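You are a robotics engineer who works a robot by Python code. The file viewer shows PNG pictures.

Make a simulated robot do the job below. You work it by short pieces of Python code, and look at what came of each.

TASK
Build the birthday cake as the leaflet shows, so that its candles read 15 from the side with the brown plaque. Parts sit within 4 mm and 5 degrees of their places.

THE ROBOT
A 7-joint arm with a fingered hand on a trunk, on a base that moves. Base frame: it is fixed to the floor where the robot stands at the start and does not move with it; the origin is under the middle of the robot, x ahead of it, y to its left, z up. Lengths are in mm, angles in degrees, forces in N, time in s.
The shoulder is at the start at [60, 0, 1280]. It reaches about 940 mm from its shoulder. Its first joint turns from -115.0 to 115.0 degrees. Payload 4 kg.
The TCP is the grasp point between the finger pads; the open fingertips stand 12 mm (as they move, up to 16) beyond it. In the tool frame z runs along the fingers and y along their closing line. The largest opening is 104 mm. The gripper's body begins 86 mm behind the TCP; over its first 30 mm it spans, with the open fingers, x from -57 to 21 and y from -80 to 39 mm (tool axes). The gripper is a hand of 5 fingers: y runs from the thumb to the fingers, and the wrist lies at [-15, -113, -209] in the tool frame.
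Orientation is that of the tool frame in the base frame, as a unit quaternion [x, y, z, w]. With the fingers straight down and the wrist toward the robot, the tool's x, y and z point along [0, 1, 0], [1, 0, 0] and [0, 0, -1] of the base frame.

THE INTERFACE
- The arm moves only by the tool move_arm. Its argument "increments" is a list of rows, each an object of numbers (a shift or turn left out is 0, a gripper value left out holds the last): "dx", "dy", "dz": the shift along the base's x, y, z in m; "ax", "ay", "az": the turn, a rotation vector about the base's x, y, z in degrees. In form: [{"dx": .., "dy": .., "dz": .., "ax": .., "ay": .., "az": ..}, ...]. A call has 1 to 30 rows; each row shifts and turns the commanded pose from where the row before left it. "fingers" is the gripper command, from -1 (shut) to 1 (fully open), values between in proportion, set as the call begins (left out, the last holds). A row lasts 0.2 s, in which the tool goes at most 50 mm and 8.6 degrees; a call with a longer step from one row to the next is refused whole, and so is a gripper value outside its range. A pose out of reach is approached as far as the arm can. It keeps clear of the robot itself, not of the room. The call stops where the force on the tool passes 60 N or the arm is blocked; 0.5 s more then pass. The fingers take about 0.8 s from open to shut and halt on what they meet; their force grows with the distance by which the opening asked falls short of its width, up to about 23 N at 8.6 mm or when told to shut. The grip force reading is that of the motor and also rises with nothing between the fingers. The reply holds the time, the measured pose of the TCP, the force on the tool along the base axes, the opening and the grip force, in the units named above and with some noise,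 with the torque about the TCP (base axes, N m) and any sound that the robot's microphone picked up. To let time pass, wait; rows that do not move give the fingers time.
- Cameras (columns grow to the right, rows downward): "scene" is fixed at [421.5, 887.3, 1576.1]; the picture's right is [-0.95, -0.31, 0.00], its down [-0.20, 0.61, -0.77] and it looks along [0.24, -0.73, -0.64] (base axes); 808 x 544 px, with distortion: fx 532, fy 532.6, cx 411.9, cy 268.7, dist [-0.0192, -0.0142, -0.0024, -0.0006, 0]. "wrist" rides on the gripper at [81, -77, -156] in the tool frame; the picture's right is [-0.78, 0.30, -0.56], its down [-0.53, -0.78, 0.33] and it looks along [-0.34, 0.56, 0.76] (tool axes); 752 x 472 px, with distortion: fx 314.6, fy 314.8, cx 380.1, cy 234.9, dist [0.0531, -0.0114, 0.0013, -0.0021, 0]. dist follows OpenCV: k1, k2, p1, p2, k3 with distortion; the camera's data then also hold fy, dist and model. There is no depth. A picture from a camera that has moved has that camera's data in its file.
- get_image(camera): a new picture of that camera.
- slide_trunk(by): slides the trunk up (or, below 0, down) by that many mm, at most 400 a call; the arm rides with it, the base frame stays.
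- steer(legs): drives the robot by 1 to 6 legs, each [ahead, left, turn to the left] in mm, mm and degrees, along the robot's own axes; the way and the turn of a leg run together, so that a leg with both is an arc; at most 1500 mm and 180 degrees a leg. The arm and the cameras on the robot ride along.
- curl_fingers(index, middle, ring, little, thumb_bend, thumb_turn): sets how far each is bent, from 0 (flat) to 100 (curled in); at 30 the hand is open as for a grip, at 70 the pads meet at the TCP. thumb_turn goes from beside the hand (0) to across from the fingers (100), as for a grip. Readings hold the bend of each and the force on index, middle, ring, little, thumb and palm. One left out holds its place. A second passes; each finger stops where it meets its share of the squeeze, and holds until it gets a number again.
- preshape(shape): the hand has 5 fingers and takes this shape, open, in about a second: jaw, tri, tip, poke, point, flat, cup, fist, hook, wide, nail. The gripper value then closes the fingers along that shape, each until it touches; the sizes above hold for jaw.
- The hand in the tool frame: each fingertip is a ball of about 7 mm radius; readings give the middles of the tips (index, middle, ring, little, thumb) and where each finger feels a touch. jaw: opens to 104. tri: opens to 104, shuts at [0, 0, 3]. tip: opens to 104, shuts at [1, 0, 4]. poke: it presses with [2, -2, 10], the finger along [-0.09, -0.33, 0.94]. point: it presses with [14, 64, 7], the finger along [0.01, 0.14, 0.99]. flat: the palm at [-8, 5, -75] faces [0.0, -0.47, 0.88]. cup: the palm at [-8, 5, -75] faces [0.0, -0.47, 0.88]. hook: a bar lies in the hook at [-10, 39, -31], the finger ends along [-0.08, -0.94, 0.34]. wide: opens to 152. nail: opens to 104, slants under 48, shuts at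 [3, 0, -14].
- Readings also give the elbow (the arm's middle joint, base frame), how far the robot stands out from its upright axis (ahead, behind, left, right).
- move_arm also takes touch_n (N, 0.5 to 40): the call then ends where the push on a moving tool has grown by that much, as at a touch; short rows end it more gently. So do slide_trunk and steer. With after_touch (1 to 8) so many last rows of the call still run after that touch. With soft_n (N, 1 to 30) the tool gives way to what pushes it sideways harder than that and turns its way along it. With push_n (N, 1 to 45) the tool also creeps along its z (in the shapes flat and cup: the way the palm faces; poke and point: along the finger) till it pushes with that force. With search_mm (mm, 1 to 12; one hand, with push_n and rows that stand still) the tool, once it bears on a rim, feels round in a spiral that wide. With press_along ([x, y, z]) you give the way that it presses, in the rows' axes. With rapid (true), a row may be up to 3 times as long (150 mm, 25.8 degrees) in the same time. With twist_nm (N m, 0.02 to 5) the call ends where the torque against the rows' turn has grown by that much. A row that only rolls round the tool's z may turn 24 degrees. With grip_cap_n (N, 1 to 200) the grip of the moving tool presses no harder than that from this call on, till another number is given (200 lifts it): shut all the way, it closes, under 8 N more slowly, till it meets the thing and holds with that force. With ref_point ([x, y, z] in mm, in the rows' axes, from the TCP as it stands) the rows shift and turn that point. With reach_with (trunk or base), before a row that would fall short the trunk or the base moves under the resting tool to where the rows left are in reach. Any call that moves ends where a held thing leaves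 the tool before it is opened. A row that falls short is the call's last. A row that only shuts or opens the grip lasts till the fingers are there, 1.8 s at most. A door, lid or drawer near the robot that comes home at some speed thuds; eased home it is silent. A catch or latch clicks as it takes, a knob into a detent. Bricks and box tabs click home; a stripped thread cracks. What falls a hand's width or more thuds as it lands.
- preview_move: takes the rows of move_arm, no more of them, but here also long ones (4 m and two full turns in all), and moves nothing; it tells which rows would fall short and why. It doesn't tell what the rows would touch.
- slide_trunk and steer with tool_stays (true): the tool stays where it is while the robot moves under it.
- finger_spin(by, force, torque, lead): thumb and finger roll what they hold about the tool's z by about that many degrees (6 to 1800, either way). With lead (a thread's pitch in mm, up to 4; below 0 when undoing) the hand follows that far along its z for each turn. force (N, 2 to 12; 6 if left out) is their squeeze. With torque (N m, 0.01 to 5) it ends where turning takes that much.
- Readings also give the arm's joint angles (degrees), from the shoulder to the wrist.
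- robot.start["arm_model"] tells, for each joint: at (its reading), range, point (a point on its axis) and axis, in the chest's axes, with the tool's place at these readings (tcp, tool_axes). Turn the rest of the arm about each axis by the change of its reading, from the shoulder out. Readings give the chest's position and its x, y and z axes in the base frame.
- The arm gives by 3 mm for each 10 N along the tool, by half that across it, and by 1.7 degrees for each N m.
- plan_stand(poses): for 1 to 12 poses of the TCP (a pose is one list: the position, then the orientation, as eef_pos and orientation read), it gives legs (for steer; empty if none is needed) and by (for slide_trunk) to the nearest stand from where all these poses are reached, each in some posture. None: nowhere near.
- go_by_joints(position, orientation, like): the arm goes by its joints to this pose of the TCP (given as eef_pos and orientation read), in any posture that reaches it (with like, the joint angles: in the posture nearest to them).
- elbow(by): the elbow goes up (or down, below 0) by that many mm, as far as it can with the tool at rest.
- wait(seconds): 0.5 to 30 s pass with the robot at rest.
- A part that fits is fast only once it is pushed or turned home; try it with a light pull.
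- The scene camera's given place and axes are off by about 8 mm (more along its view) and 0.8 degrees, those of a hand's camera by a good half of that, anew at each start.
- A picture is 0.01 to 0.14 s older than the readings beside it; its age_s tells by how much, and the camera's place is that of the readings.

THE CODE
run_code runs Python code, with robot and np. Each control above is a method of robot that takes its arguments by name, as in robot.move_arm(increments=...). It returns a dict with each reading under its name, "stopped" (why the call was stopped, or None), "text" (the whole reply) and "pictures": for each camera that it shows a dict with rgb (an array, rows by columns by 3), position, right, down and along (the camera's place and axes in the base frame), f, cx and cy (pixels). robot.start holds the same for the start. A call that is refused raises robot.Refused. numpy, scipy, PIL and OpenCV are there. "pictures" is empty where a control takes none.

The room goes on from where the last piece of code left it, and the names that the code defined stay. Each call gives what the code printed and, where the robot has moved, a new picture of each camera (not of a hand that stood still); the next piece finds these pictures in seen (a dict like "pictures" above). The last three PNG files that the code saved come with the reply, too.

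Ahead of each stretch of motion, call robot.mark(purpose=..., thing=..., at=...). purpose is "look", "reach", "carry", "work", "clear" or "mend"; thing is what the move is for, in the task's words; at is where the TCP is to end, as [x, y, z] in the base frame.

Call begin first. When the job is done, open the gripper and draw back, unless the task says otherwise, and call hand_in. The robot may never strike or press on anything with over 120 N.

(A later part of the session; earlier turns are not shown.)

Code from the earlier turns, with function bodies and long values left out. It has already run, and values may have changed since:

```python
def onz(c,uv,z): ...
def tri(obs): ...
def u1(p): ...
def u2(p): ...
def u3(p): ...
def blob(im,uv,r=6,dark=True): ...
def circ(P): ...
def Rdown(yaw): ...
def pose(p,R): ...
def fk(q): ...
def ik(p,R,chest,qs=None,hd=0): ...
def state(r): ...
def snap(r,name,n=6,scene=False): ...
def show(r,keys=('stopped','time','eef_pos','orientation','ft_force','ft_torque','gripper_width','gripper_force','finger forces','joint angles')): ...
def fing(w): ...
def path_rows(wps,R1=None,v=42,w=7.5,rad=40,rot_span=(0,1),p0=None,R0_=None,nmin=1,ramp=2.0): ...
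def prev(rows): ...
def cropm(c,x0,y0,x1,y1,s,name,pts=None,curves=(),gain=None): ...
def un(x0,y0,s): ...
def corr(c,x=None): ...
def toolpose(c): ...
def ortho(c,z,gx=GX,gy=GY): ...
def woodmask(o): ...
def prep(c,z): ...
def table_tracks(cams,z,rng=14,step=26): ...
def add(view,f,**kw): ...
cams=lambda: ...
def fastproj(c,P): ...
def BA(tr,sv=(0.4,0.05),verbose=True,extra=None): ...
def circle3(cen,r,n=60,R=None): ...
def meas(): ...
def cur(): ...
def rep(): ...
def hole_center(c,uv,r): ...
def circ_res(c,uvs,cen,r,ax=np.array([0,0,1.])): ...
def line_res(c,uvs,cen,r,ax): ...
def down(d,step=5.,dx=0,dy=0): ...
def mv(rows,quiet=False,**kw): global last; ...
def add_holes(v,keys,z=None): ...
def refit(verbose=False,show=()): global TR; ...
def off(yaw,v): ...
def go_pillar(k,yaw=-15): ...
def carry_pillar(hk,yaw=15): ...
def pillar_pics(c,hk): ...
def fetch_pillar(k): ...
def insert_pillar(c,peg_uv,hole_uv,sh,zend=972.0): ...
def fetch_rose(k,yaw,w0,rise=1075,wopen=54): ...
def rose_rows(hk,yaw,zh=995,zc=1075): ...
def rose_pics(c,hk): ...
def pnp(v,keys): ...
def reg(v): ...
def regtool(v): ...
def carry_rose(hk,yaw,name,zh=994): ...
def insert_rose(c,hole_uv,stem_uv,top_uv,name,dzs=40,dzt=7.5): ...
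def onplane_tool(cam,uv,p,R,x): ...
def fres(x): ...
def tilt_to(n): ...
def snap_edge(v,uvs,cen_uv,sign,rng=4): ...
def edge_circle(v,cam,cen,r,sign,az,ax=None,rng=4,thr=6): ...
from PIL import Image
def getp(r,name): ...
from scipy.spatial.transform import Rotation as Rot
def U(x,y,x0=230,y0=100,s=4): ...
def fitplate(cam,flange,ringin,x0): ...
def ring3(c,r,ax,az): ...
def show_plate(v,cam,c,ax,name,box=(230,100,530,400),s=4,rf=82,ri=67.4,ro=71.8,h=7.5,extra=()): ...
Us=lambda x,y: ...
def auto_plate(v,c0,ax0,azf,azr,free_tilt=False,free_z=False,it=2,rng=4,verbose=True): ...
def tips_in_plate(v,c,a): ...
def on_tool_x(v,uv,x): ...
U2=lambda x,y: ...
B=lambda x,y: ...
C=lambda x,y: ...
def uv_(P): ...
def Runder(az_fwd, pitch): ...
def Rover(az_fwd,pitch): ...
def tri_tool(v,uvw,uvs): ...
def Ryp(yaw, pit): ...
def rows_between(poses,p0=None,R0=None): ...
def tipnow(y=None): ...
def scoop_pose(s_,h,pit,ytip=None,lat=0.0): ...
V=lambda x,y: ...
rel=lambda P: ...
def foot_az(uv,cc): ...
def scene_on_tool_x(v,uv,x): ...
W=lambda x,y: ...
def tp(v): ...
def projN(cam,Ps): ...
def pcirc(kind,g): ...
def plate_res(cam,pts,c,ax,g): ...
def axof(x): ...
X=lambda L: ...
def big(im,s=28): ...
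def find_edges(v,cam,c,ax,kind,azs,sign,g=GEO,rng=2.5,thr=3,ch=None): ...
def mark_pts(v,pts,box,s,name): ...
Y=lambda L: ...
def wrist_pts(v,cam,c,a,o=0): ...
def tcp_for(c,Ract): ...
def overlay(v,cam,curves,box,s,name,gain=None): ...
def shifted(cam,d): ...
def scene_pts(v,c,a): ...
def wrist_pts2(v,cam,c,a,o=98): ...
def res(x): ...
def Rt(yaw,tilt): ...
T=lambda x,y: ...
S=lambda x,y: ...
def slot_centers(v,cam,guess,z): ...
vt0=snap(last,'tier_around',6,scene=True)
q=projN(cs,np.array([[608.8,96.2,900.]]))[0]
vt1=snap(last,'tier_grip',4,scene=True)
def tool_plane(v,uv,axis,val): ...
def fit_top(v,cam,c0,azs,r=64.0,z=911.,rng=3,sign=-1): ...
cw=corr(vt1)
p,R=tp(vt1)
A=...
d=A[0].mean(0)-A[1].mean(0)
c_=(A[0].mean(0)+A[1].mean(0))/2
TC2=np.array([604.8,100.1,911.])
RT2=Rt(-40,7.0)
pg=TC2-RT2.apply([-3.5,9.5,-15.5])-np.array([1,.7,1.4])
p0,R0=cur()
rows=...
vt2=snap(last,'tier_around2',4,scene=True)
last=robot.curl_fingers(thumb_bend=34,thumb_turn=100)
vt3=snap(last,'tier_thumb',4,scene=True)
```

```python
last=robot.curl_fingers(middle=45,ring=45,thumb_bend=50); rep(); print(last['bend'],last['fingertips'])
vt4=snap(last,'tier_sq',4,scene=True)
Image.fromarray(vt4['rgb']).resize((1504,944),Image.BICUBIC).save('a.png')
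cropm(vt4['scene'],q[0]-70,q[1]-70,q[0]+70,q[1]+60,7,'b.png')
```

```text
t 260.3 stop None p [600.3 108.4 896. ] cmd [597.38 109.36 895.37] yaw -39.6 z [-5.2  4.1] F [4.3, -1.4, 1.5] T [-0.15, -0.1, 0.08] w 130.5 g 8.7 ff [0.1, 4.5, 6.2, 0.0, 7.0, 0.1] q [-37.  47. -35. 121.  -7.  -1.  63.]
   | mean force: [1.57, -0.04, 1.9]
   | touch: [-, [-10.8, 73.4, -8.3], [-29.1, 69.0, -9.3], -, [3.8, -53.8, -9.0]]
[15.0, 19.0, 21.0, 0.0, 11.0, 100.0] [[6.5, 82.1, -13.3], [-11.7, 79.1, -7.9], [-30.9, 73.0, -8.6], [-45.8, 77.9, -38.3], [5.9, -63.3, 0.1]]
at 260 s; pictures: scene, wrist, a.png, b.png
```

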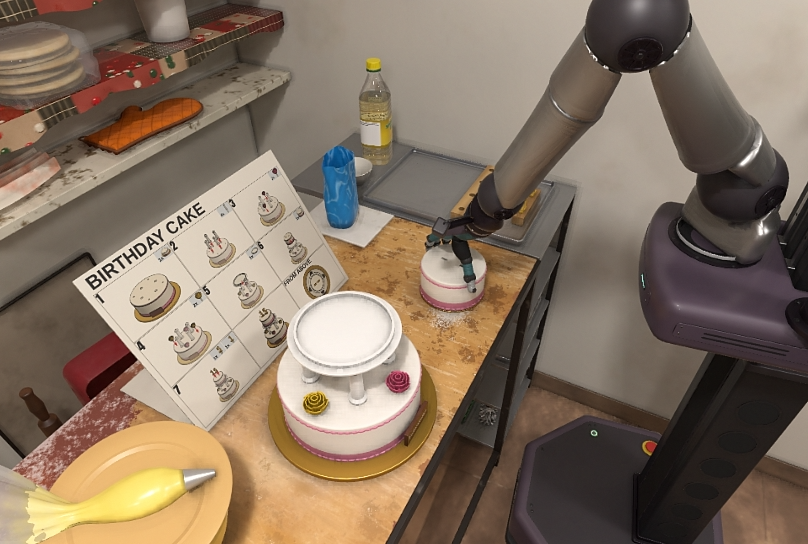

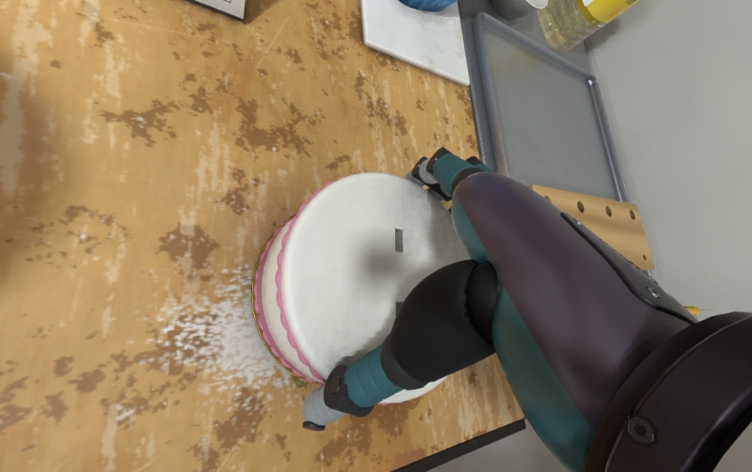

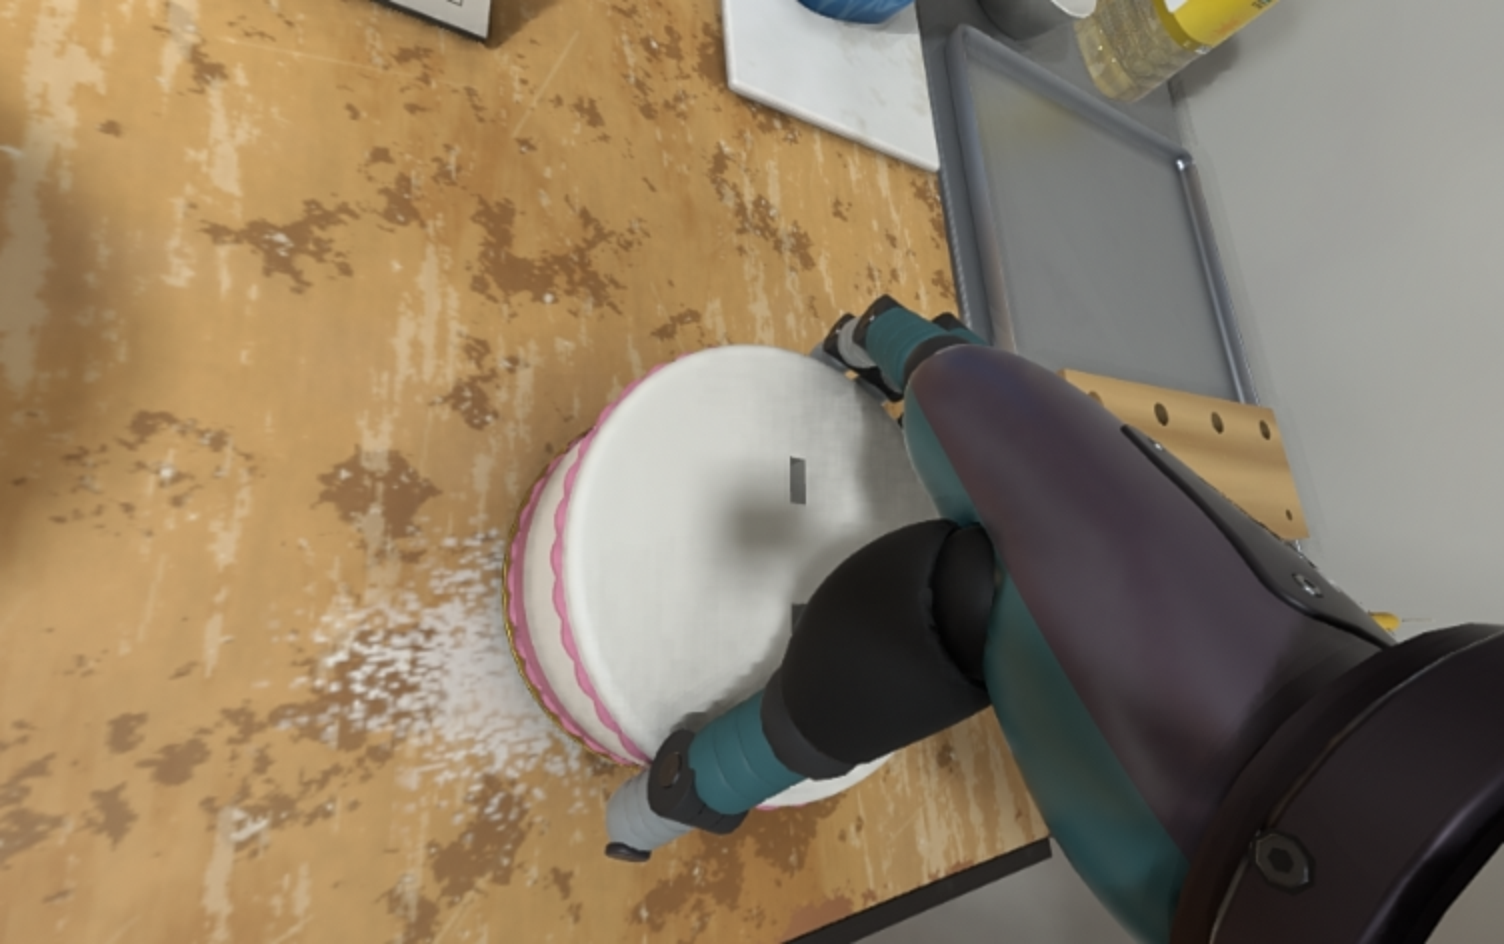

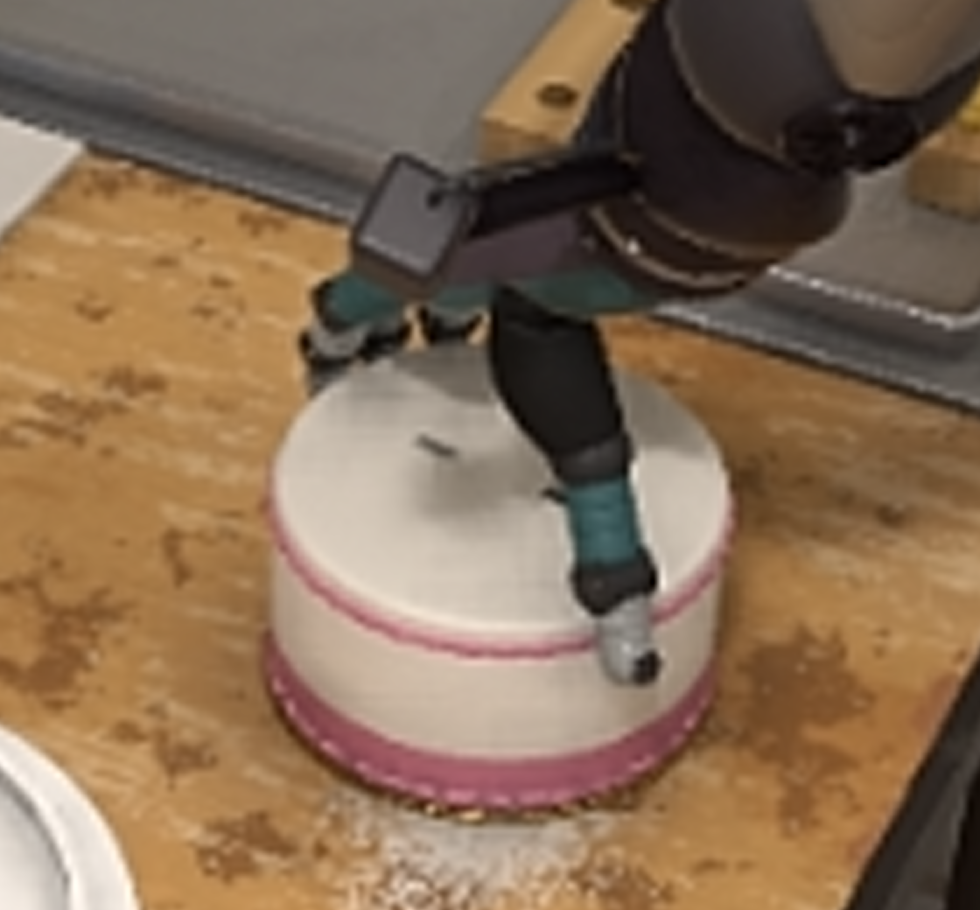

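```python
robot.mark(purpose='carry',thing='top tier',at=[597.4,109.4,907.4])
mv([dict(dz=.002),dict(dz=.003),dict(dz=.004),dict(dz=.003),dict(dz=0.),dict(dz=0.),dict(dz=0.)]); print(last['bend'],last['fingertips'])
vt5=snap(last,'tier_lift',4,scene=True)
Image.fromarray(vt5['rgb']).resize((1504,944),Image.BICUBIC).save('a.png')
cropm(vt5['scene'],q[0]-70,q[1]-70,q[0]+70,q[1]+60,7,'b.png')
```

```text
t 261.8 stop None p [597.8 109.5 908.1] cmd [597.38 109.36 907.37] yaw -39.9 z [-5.6  4.6] F [1.8, -0.9, -2.3] T [0.16, 0.11, 0.03] w 130.0 g 5.4 ff [0.0, 1.8, 4.9, 0.0, 5.2, 0.0] q [-37.  45. -35. 122.  -8.   0.  62.]
   | mean force: [0.12, -0.29, -2.66]
   | touch: [-, [-11.4, 68.6, -5.2], [-29.7, 64.2, -5.9], -, [4.7, -58.1, 3.2]]
[15.0, 21.0, 24.0, 0.0, 9.0, 100.0] [[5.9, 80.3, -14.5], [-12.6, 75.4, -6.5], [-31.1, 68.1, -6.2], [-45.8, 77.9, -38.3], [4.9, -63.8, 0.3]]
at 262 s; pictures: scene, wrist, a.png, b.png
```

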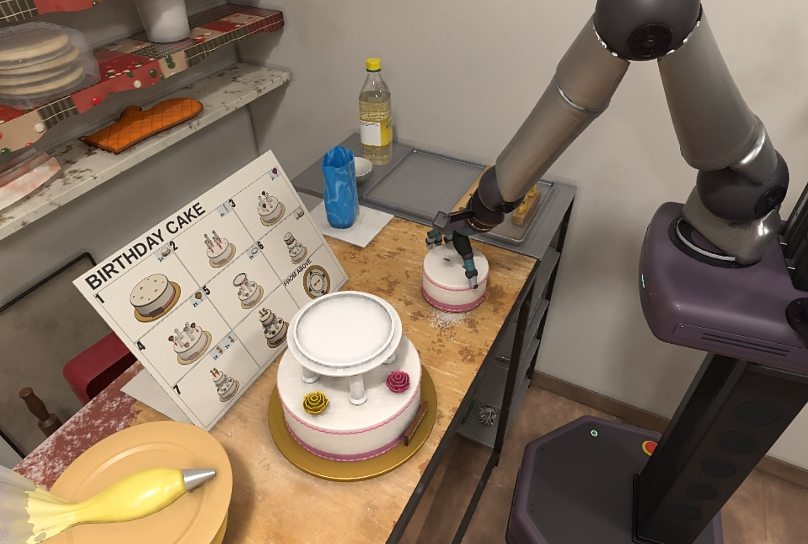

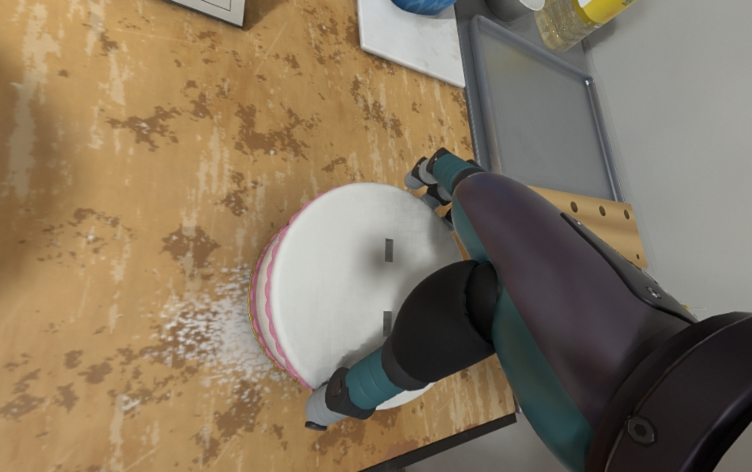

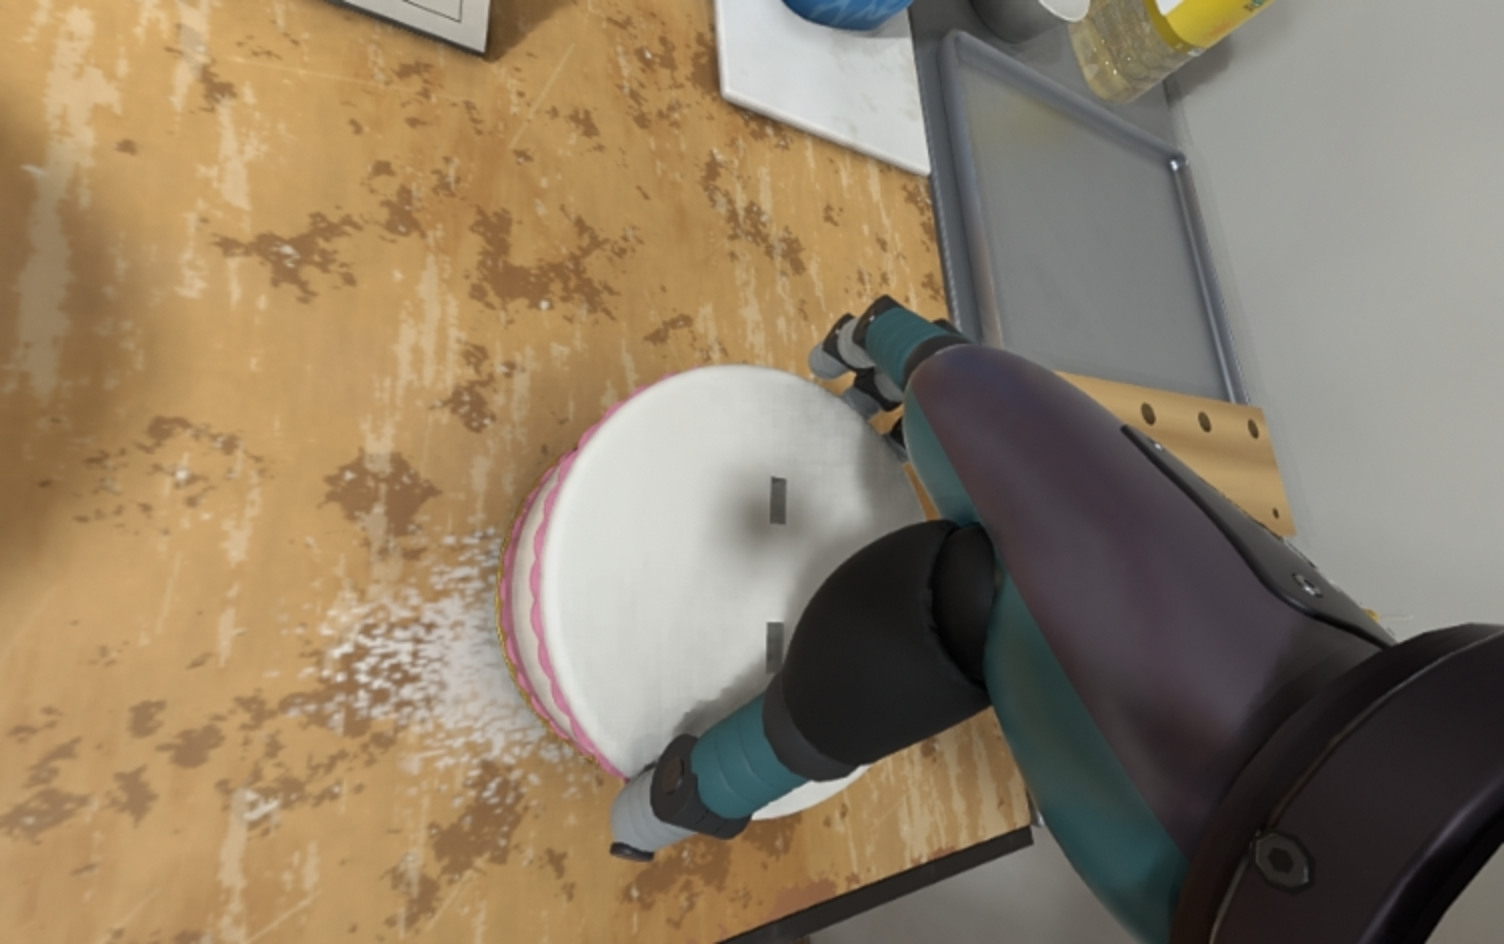

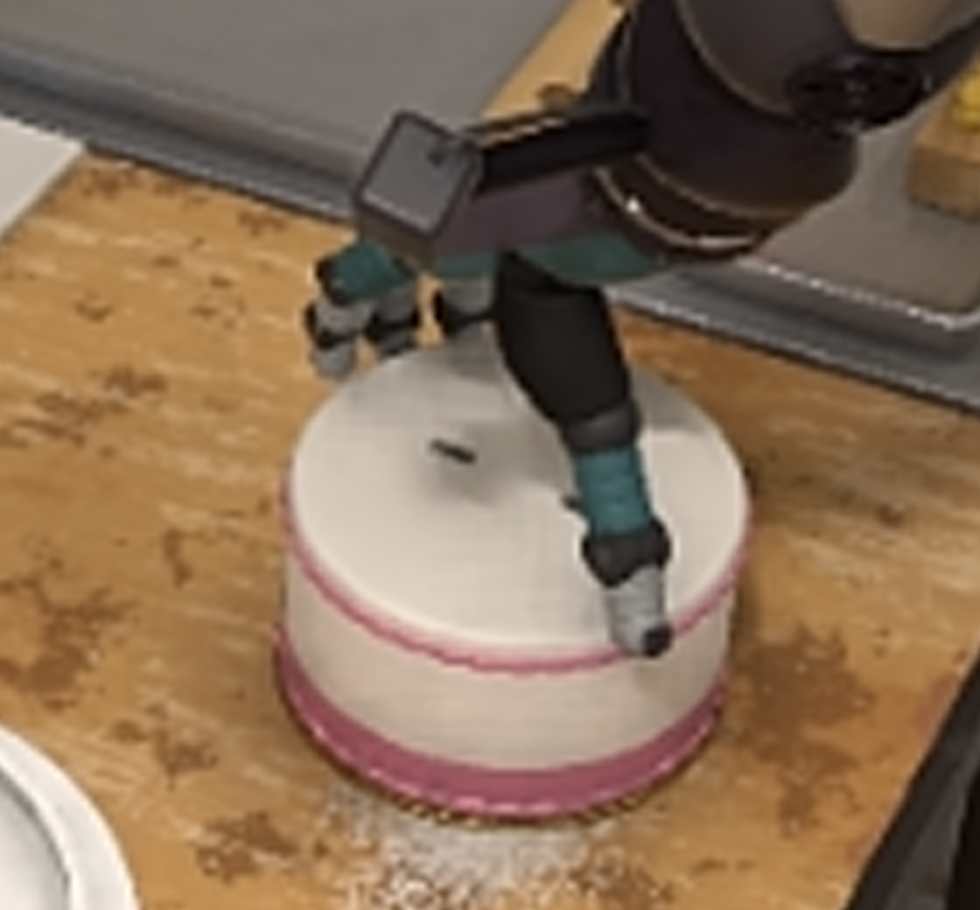

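```python
p0,R0=cur()
piv=p0+R0.apply([4.7,-58,3.2])
R1=Rt(-40,11.0); dR=R1*R0.inv()
robot.mark(purpose='mend',thing='top tier',at=[float(x) for x in piv+dR.apply(p0-piv)])
poses=[]
for f in (.35,.75,1.):
    d_=Rot.from_rotvec(dR.as_rotvec()*f); poses.append((piv+d_.apply(p0-piv)+np.array([0,0,-1.0*f]),d_*R0))
mv(rows_between(poses)); print(last['bend'],last['fingertips'])
vt6=snap(last,'tier_back',4,scene=True)
cropm(vt6,360,215,410,355,7,'a.png')
cropm(vt6['scene'],q[0]-70,q[1]-70,q[0]+70,q[1]+60,7,'b.png')
```

```text
t 262.9 stop None p [598.6 110.5 905.6] cmd [597.06 109.62 902.34] yaw -39.8 z [-8.6  7. ] F [2.1, -2.7, 3.5] T [0.06, 0.09, 0.01] w 129.3 g 5.3 ff [0.0, 1.6, 4.9, 0.0, 3.8, 0.1] q [-30.  43. -29. 120.  -9.   4.  59.]
   | touch: [-, [-11.4, 68.5, -4.9], [-28.6, 63.8, -5.0], -, [3.5, -59.7, 5.3]]
[15.0, 22.0, 25.0, 0.0, 9.0, 100.0] [[5.9, 80.3, -14.5], [-11.8, 74.4, -6.3], [-31.1, 68.1, -6.2], [-45.8, 77.9, -38.3], [4.6, -61.8, -0.1]]
at 263 s; pictures: scene, wrist, a.png, b.png
```

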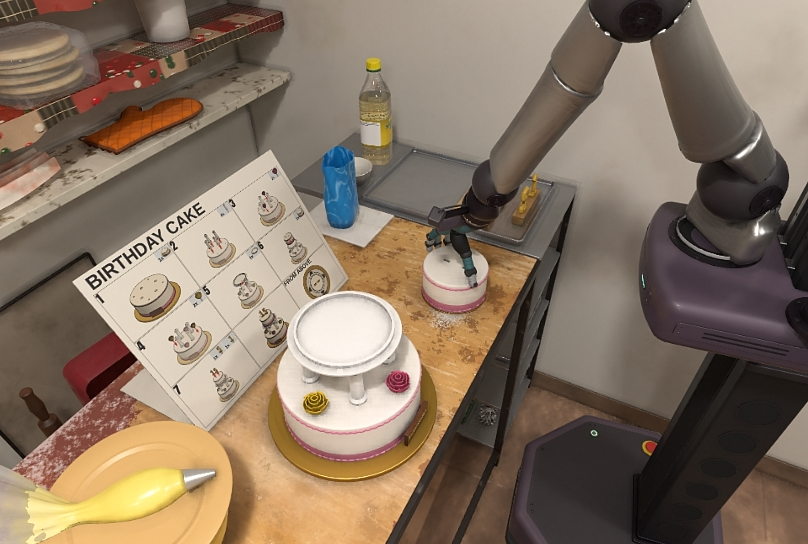

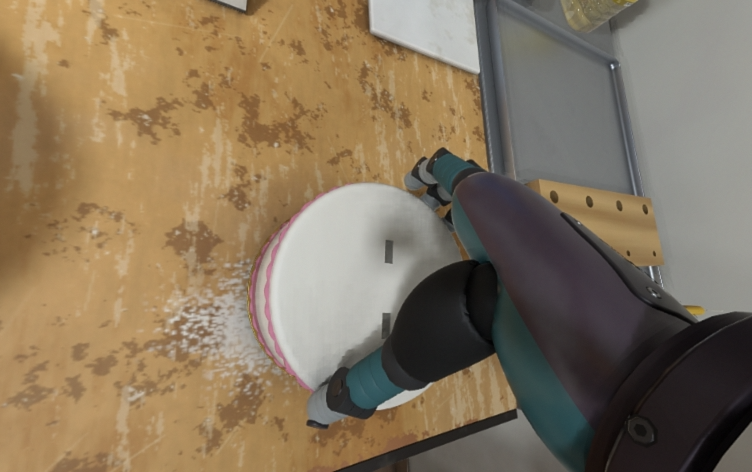

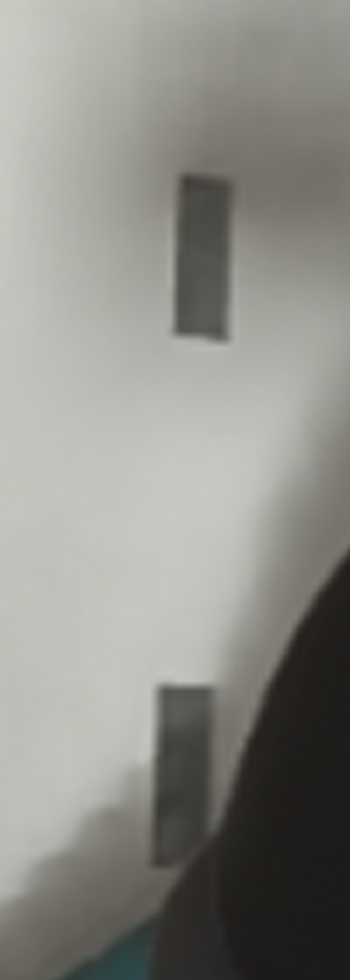

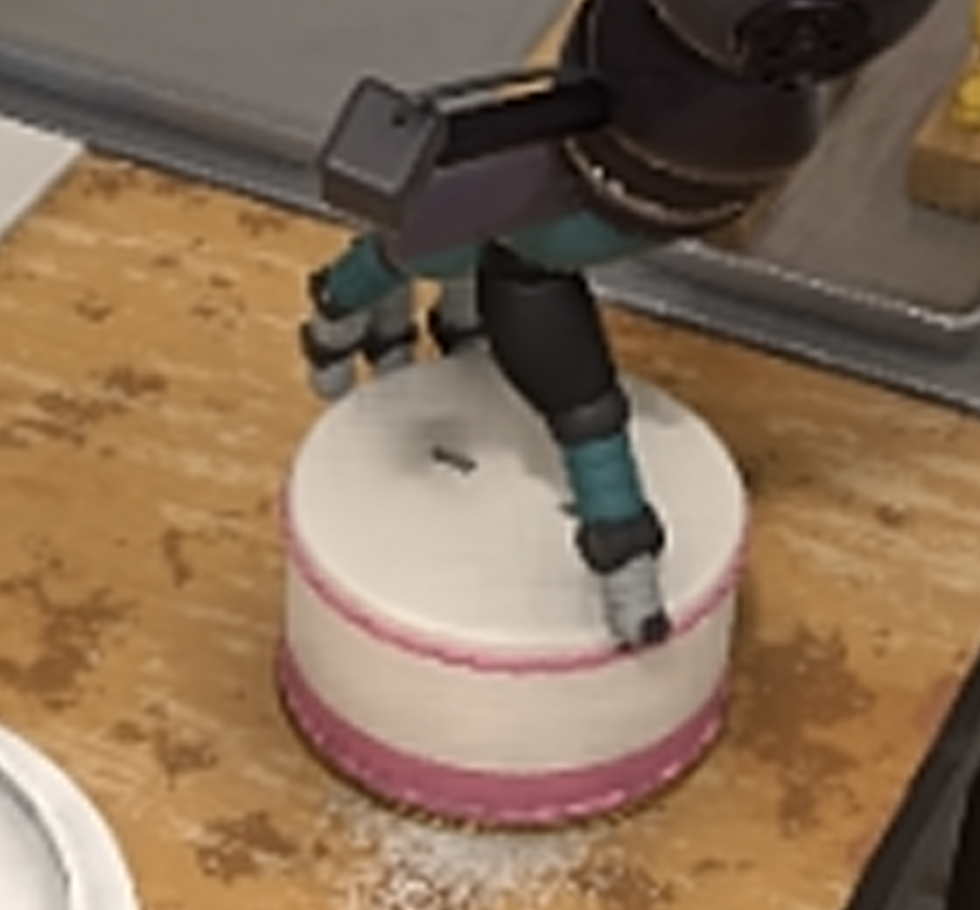

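```python
def slots_from(v,cor,org,z=911):
    cw=corr(v); p,R=tp(v)
    A=[np.array([onz(cw,np.array(U(x,y,*org)),z) for x,y in c]) for c in cor]
    d=A[0].mean(0)-A[1].mean(0); c_=(A[0].mean(0)+A[1].mean(0))/2
    print('gap %.1f az %.1f'%(np.linalg.norm(d),np.degrees(np.arctan2(d[1],d[0]))),'c',c_,'tool',R.inv().apply(c_-p),'p',p)
    return c_
c6=slots_from(vt6,([(180,174),(233,180),(229,341),(173,335)],[(158,686),(213,687),(208,868),(152,866)]),(360,215,7))
# scene overlay check
def tiercurves(c,ax=np.array([0,0,1.])):
    az=np.arange(0,360,6)
    return [ring3(c,63.5,ax,az),ring3(c-ax*71,66,ax,np.arange(10,200,6))]
overlay(vt6['scene'],corr(vt6['scene']),tiercurves(c6),(410,235,500,320),11,'a.png')
overlay(vt0['scene'],corr(vt0['scene']),tiercurves(np.array([608.8,96.2,911])),(410,235,500,320),11,'b.png')
```

```text
gap 42.2 az -15.4 c [602.38 101.98 911.  ] tool [-4.06  4.95 -6.72] p [600.24 109.04 905.36]
at 263 s; pictures: a.png, b.png
```

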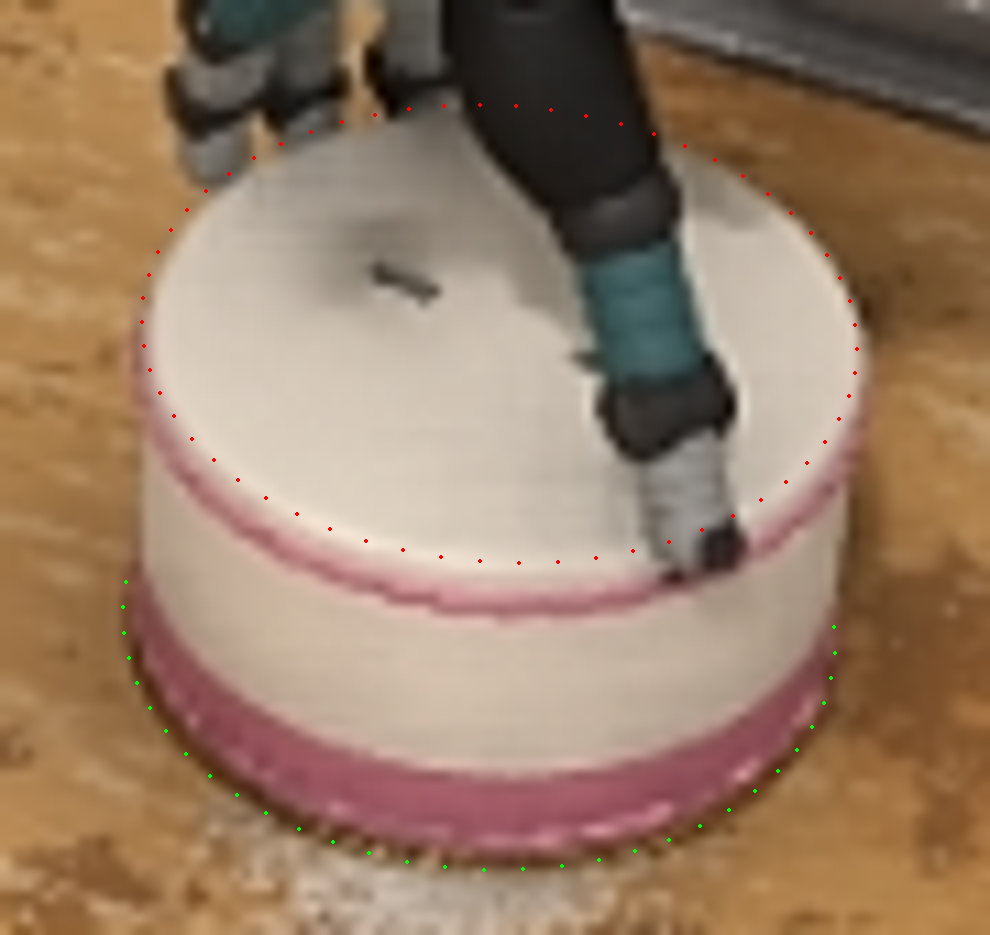

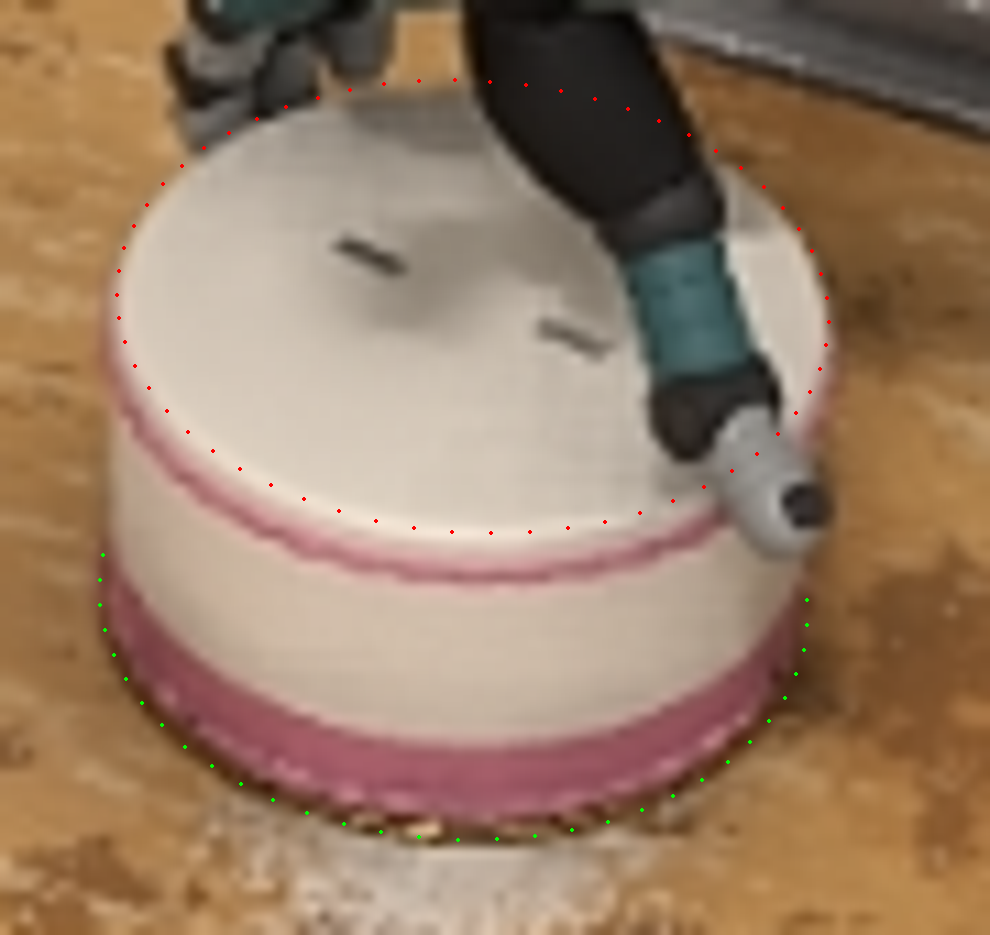

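```python
TC3=np.array([602.2,102.2,911.]); RT2=Rt(-40,7.0)
pg=TC3-RT2.apply([-5,11.7,-16.0])-np.array([1,.7,1.4]); print(pg,cur()[0])
robot.mark(purpose='mend',thing='top tier',at=[float(x) for x in pg])
p0,R0=cur()
rows=[dict(dx=0.),dict(dx=0.)]+rows_between([(p0+(pg-p0)*f,Rot.from_rotvec((RT2*R0.inv()).as_rotvec()*f)*R0) for f in (.3,.65,.9,1.)])
mv(rows,fingers=1.0,grip_cap_n=200); print(last['fingertips'])
vt7=snap(last,'tier_around3',4,scene=True)
Image.fromarray(vt7['rgb']).resize((1504,944),Image.BICUBIC).save('a.png')
cropm(vt7,370,200,420,340,7,'b.png')
```

```text
[594.02 114.05 895.15] [597.06 109.62 902.34]
t 264.6 stop None p [594.6 115.5 895.8] cmd [594.02 114.05 895.15] yaw -39.8 z [-5.8  4.5] F [-0.2, -0.6, 1.0] T [0.02, 0.0, 0.01] w 152.1 g 0.0 ff [0.1, 0.1, 0.1, 0.0, 0.0, 0.0] q [-38.  47. -34. 122.  -6.  -1.  63.]
[[6.3, 82.1, -13.8], [-11.0, 82.9, -13.6], [-26.9, 84.4, -16.9], [-45.8, 77.9, -38.3], [0.3, -83.3, -16.0]]
at 265 s; pictures: scene, wrist, a.png, b.png
```

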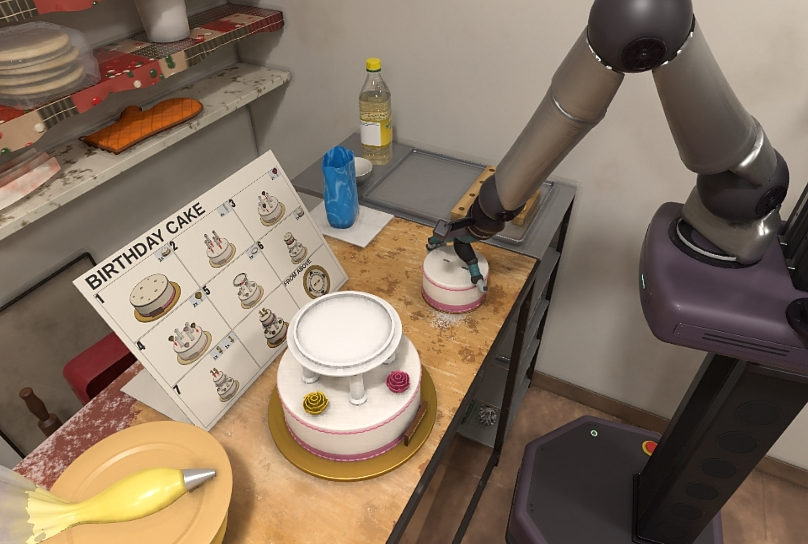

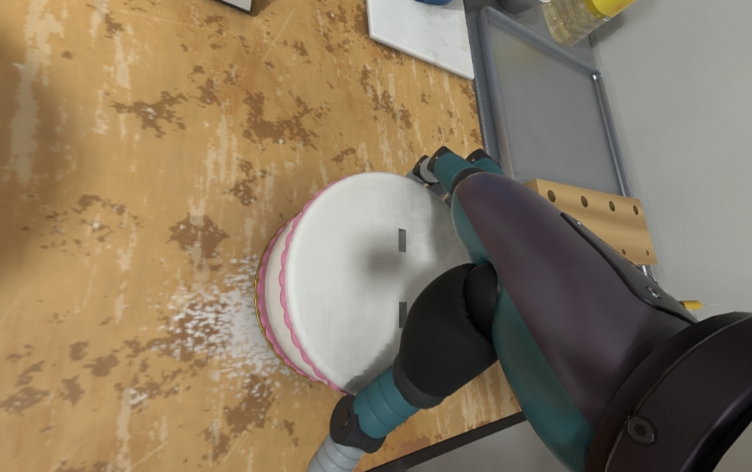

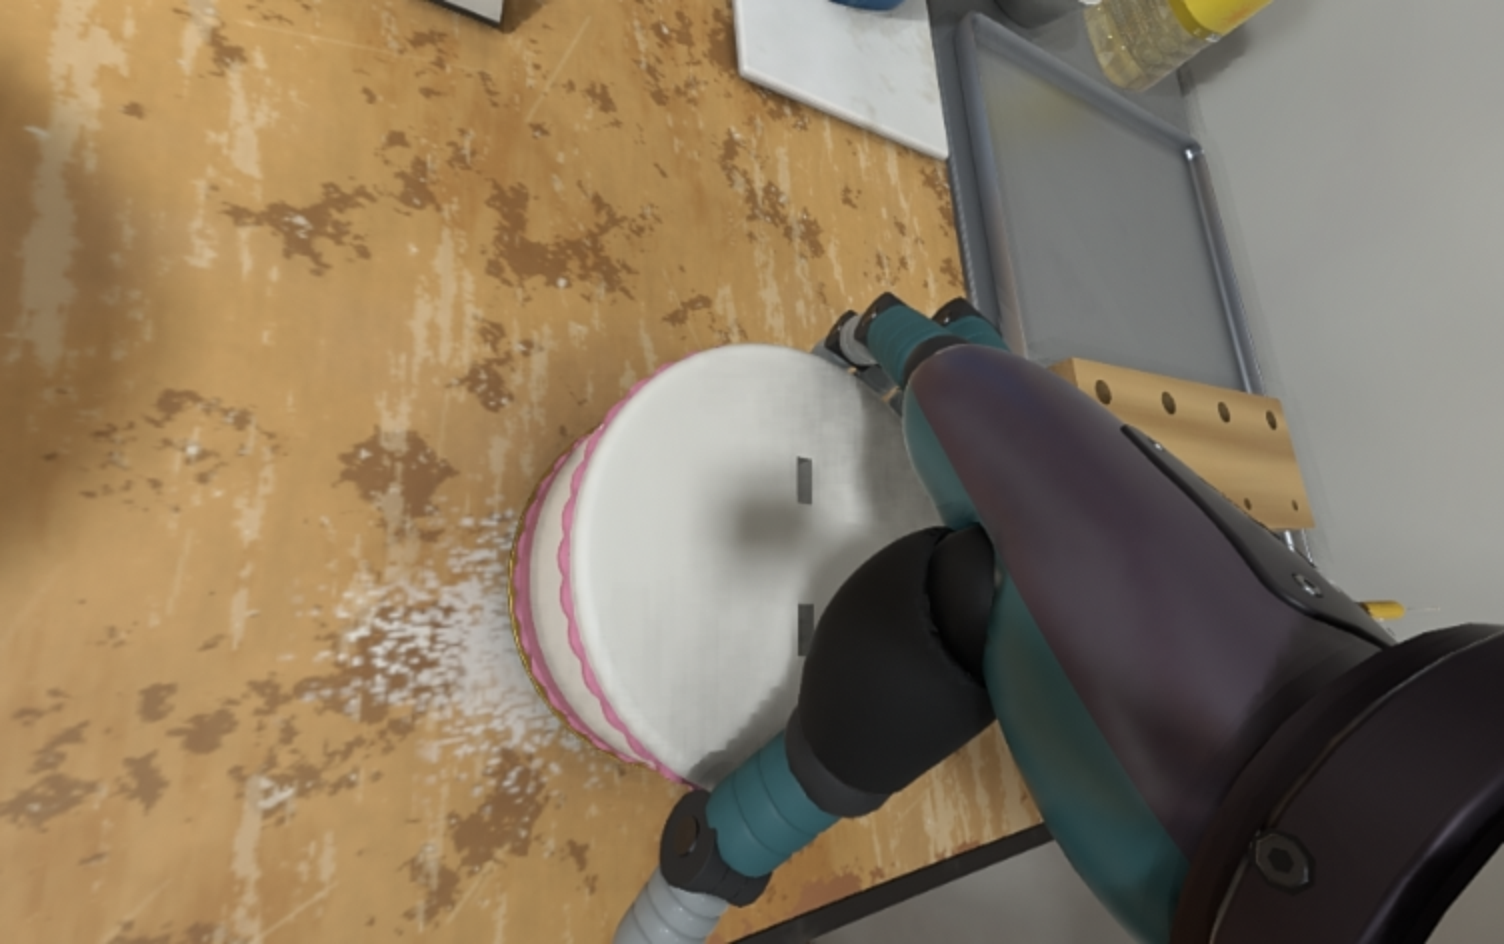

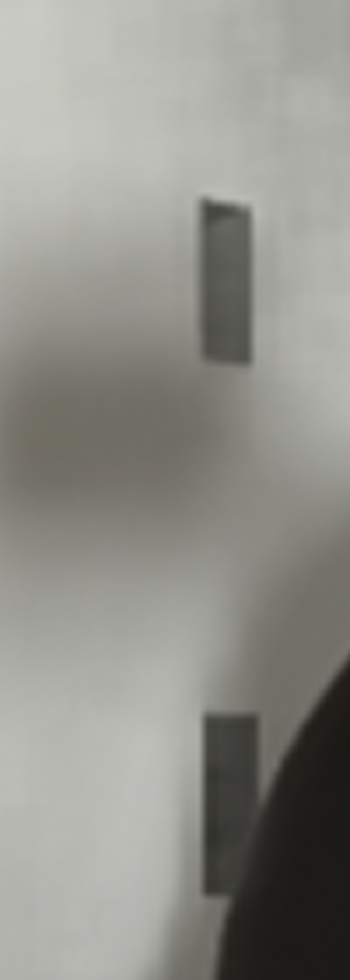

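```python
c7=slots_from(vt7,([(201,199),(252,207),(252,365),(202,358)],[(205,714),(258,715),(258,897),(205,896)]),(370,200,7))
for nm,v in (('vt2',vt2),('vt3',vt3),('vt4',vt4),('vt7',vt7)):
    img=np.asarray(v['rgb'],float).mean(2); sub=img[215:262,390:412]; 
    m=sub<(np.percentile(sub,60)+sub.min())/2; yy,xx=np.nonzero(m); u=np.array([xx.mean()+390,yy.mean()+215])
    p,R=tp(v); w=onz(corr(v),u,911); print(nm,u,R.inv().apply(w-p),w)
```

```text
gap 42.2 az -15.0 c [600.73 102.58 911.  ] tool [ -5.49  10.82 -16.81] p [594.3  115.03 895.71]
vt2 [397.48 245.31] [  4.62  25.21 -18.58] [621.66  95.74 911.  ]
vt3 [397.91 241.52] [  4.91  27.97 -18.11] [623.89  95.19 911.  ]
vt4 [397.11 244.58] [  4.46  26.25 -17.53] [624.74  94.7  911.  ]
vt7 [399.31 246.15] [  3.39  25.36 -18.72] [617.68 100.04 911.  ]
at 265 s; pictures: none, as the robot has not moved
```

```python
p0,R0=cur(); d=-2.6*np.array([np.cos(np.radians(-40)),np.sin(np.radians(-40)),0])
robot.mark(purpose='reach',thing='top tier',at=[float(x) for x in p0+d])
mv([dict(dx=d[0]/1e3,dy=d[1]/1e3)])
mv([dict(dx=0.)]*3,fingers=-1.0); print(last['bend'],last['fingertips'])
vt8=snap(last,'tier_shut',4,scene=True)
Image.fromarray(vt8['rgb']).resize((1504,944),Image.BICUBIC).save('a.png')
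cropm(vt8['scene'],q[0]-70,q[1]-70,q[0]+70,q[1]+60,7,'b.png')
```

```text
t 265.3 stop None p [592.5 116.7 896.1] cmd [592.03 115.72 895.15] yaw -39.7 z [-5.6  4.4] F [1.2, -1.2, 0.3] T [0.02, -0.01, 0.0] w 152.1 g 0.0 ff [1.1, 0.3, 0.0, 0.0, 0.0, 0.1] q [-38.  47. -35. 122.  -6.  -1.  63.]
   | touch: [[4.8, 73.5, -25.9], [-10.7, 76.5, -13.0], -, -, -]
t 268.8 stop None p [595.2 115.5 896.9] cmd [592.03 115.72 895.15] yaw -39.7 z [-5.   4.2] F [2.4, -2.3, 3.1] T [-0.19, -0.27, -0.04] w 138.2 g 23.1 ff [10.5, 5.1, 2.0, 0.0, 12.1, 0.1] q [-39.  47. -35. 122.  -6.  -1.  63.]
   | mean force: [2.45, -2.09, 1.6]
   | touch: [[4.7, 71.4, -15.7], [-10.6, 72.9, -7.8], [-25.7, 68.5, -11.0], -, [-0.9, -55.5, -8.6]]
[19.0, 19.0, 20.0, 16.0, 0.0, 100.0] [[6.1, 76.7, -10.3], [-10.8, 77.7, -9.5], [-27.4, 74.8, -10.8], [-42.0, 67.1, -27.2], [-0.4, -61.6, -2.1]]
at 269 s; pictures: scene, wrist, a.png, b.png
```

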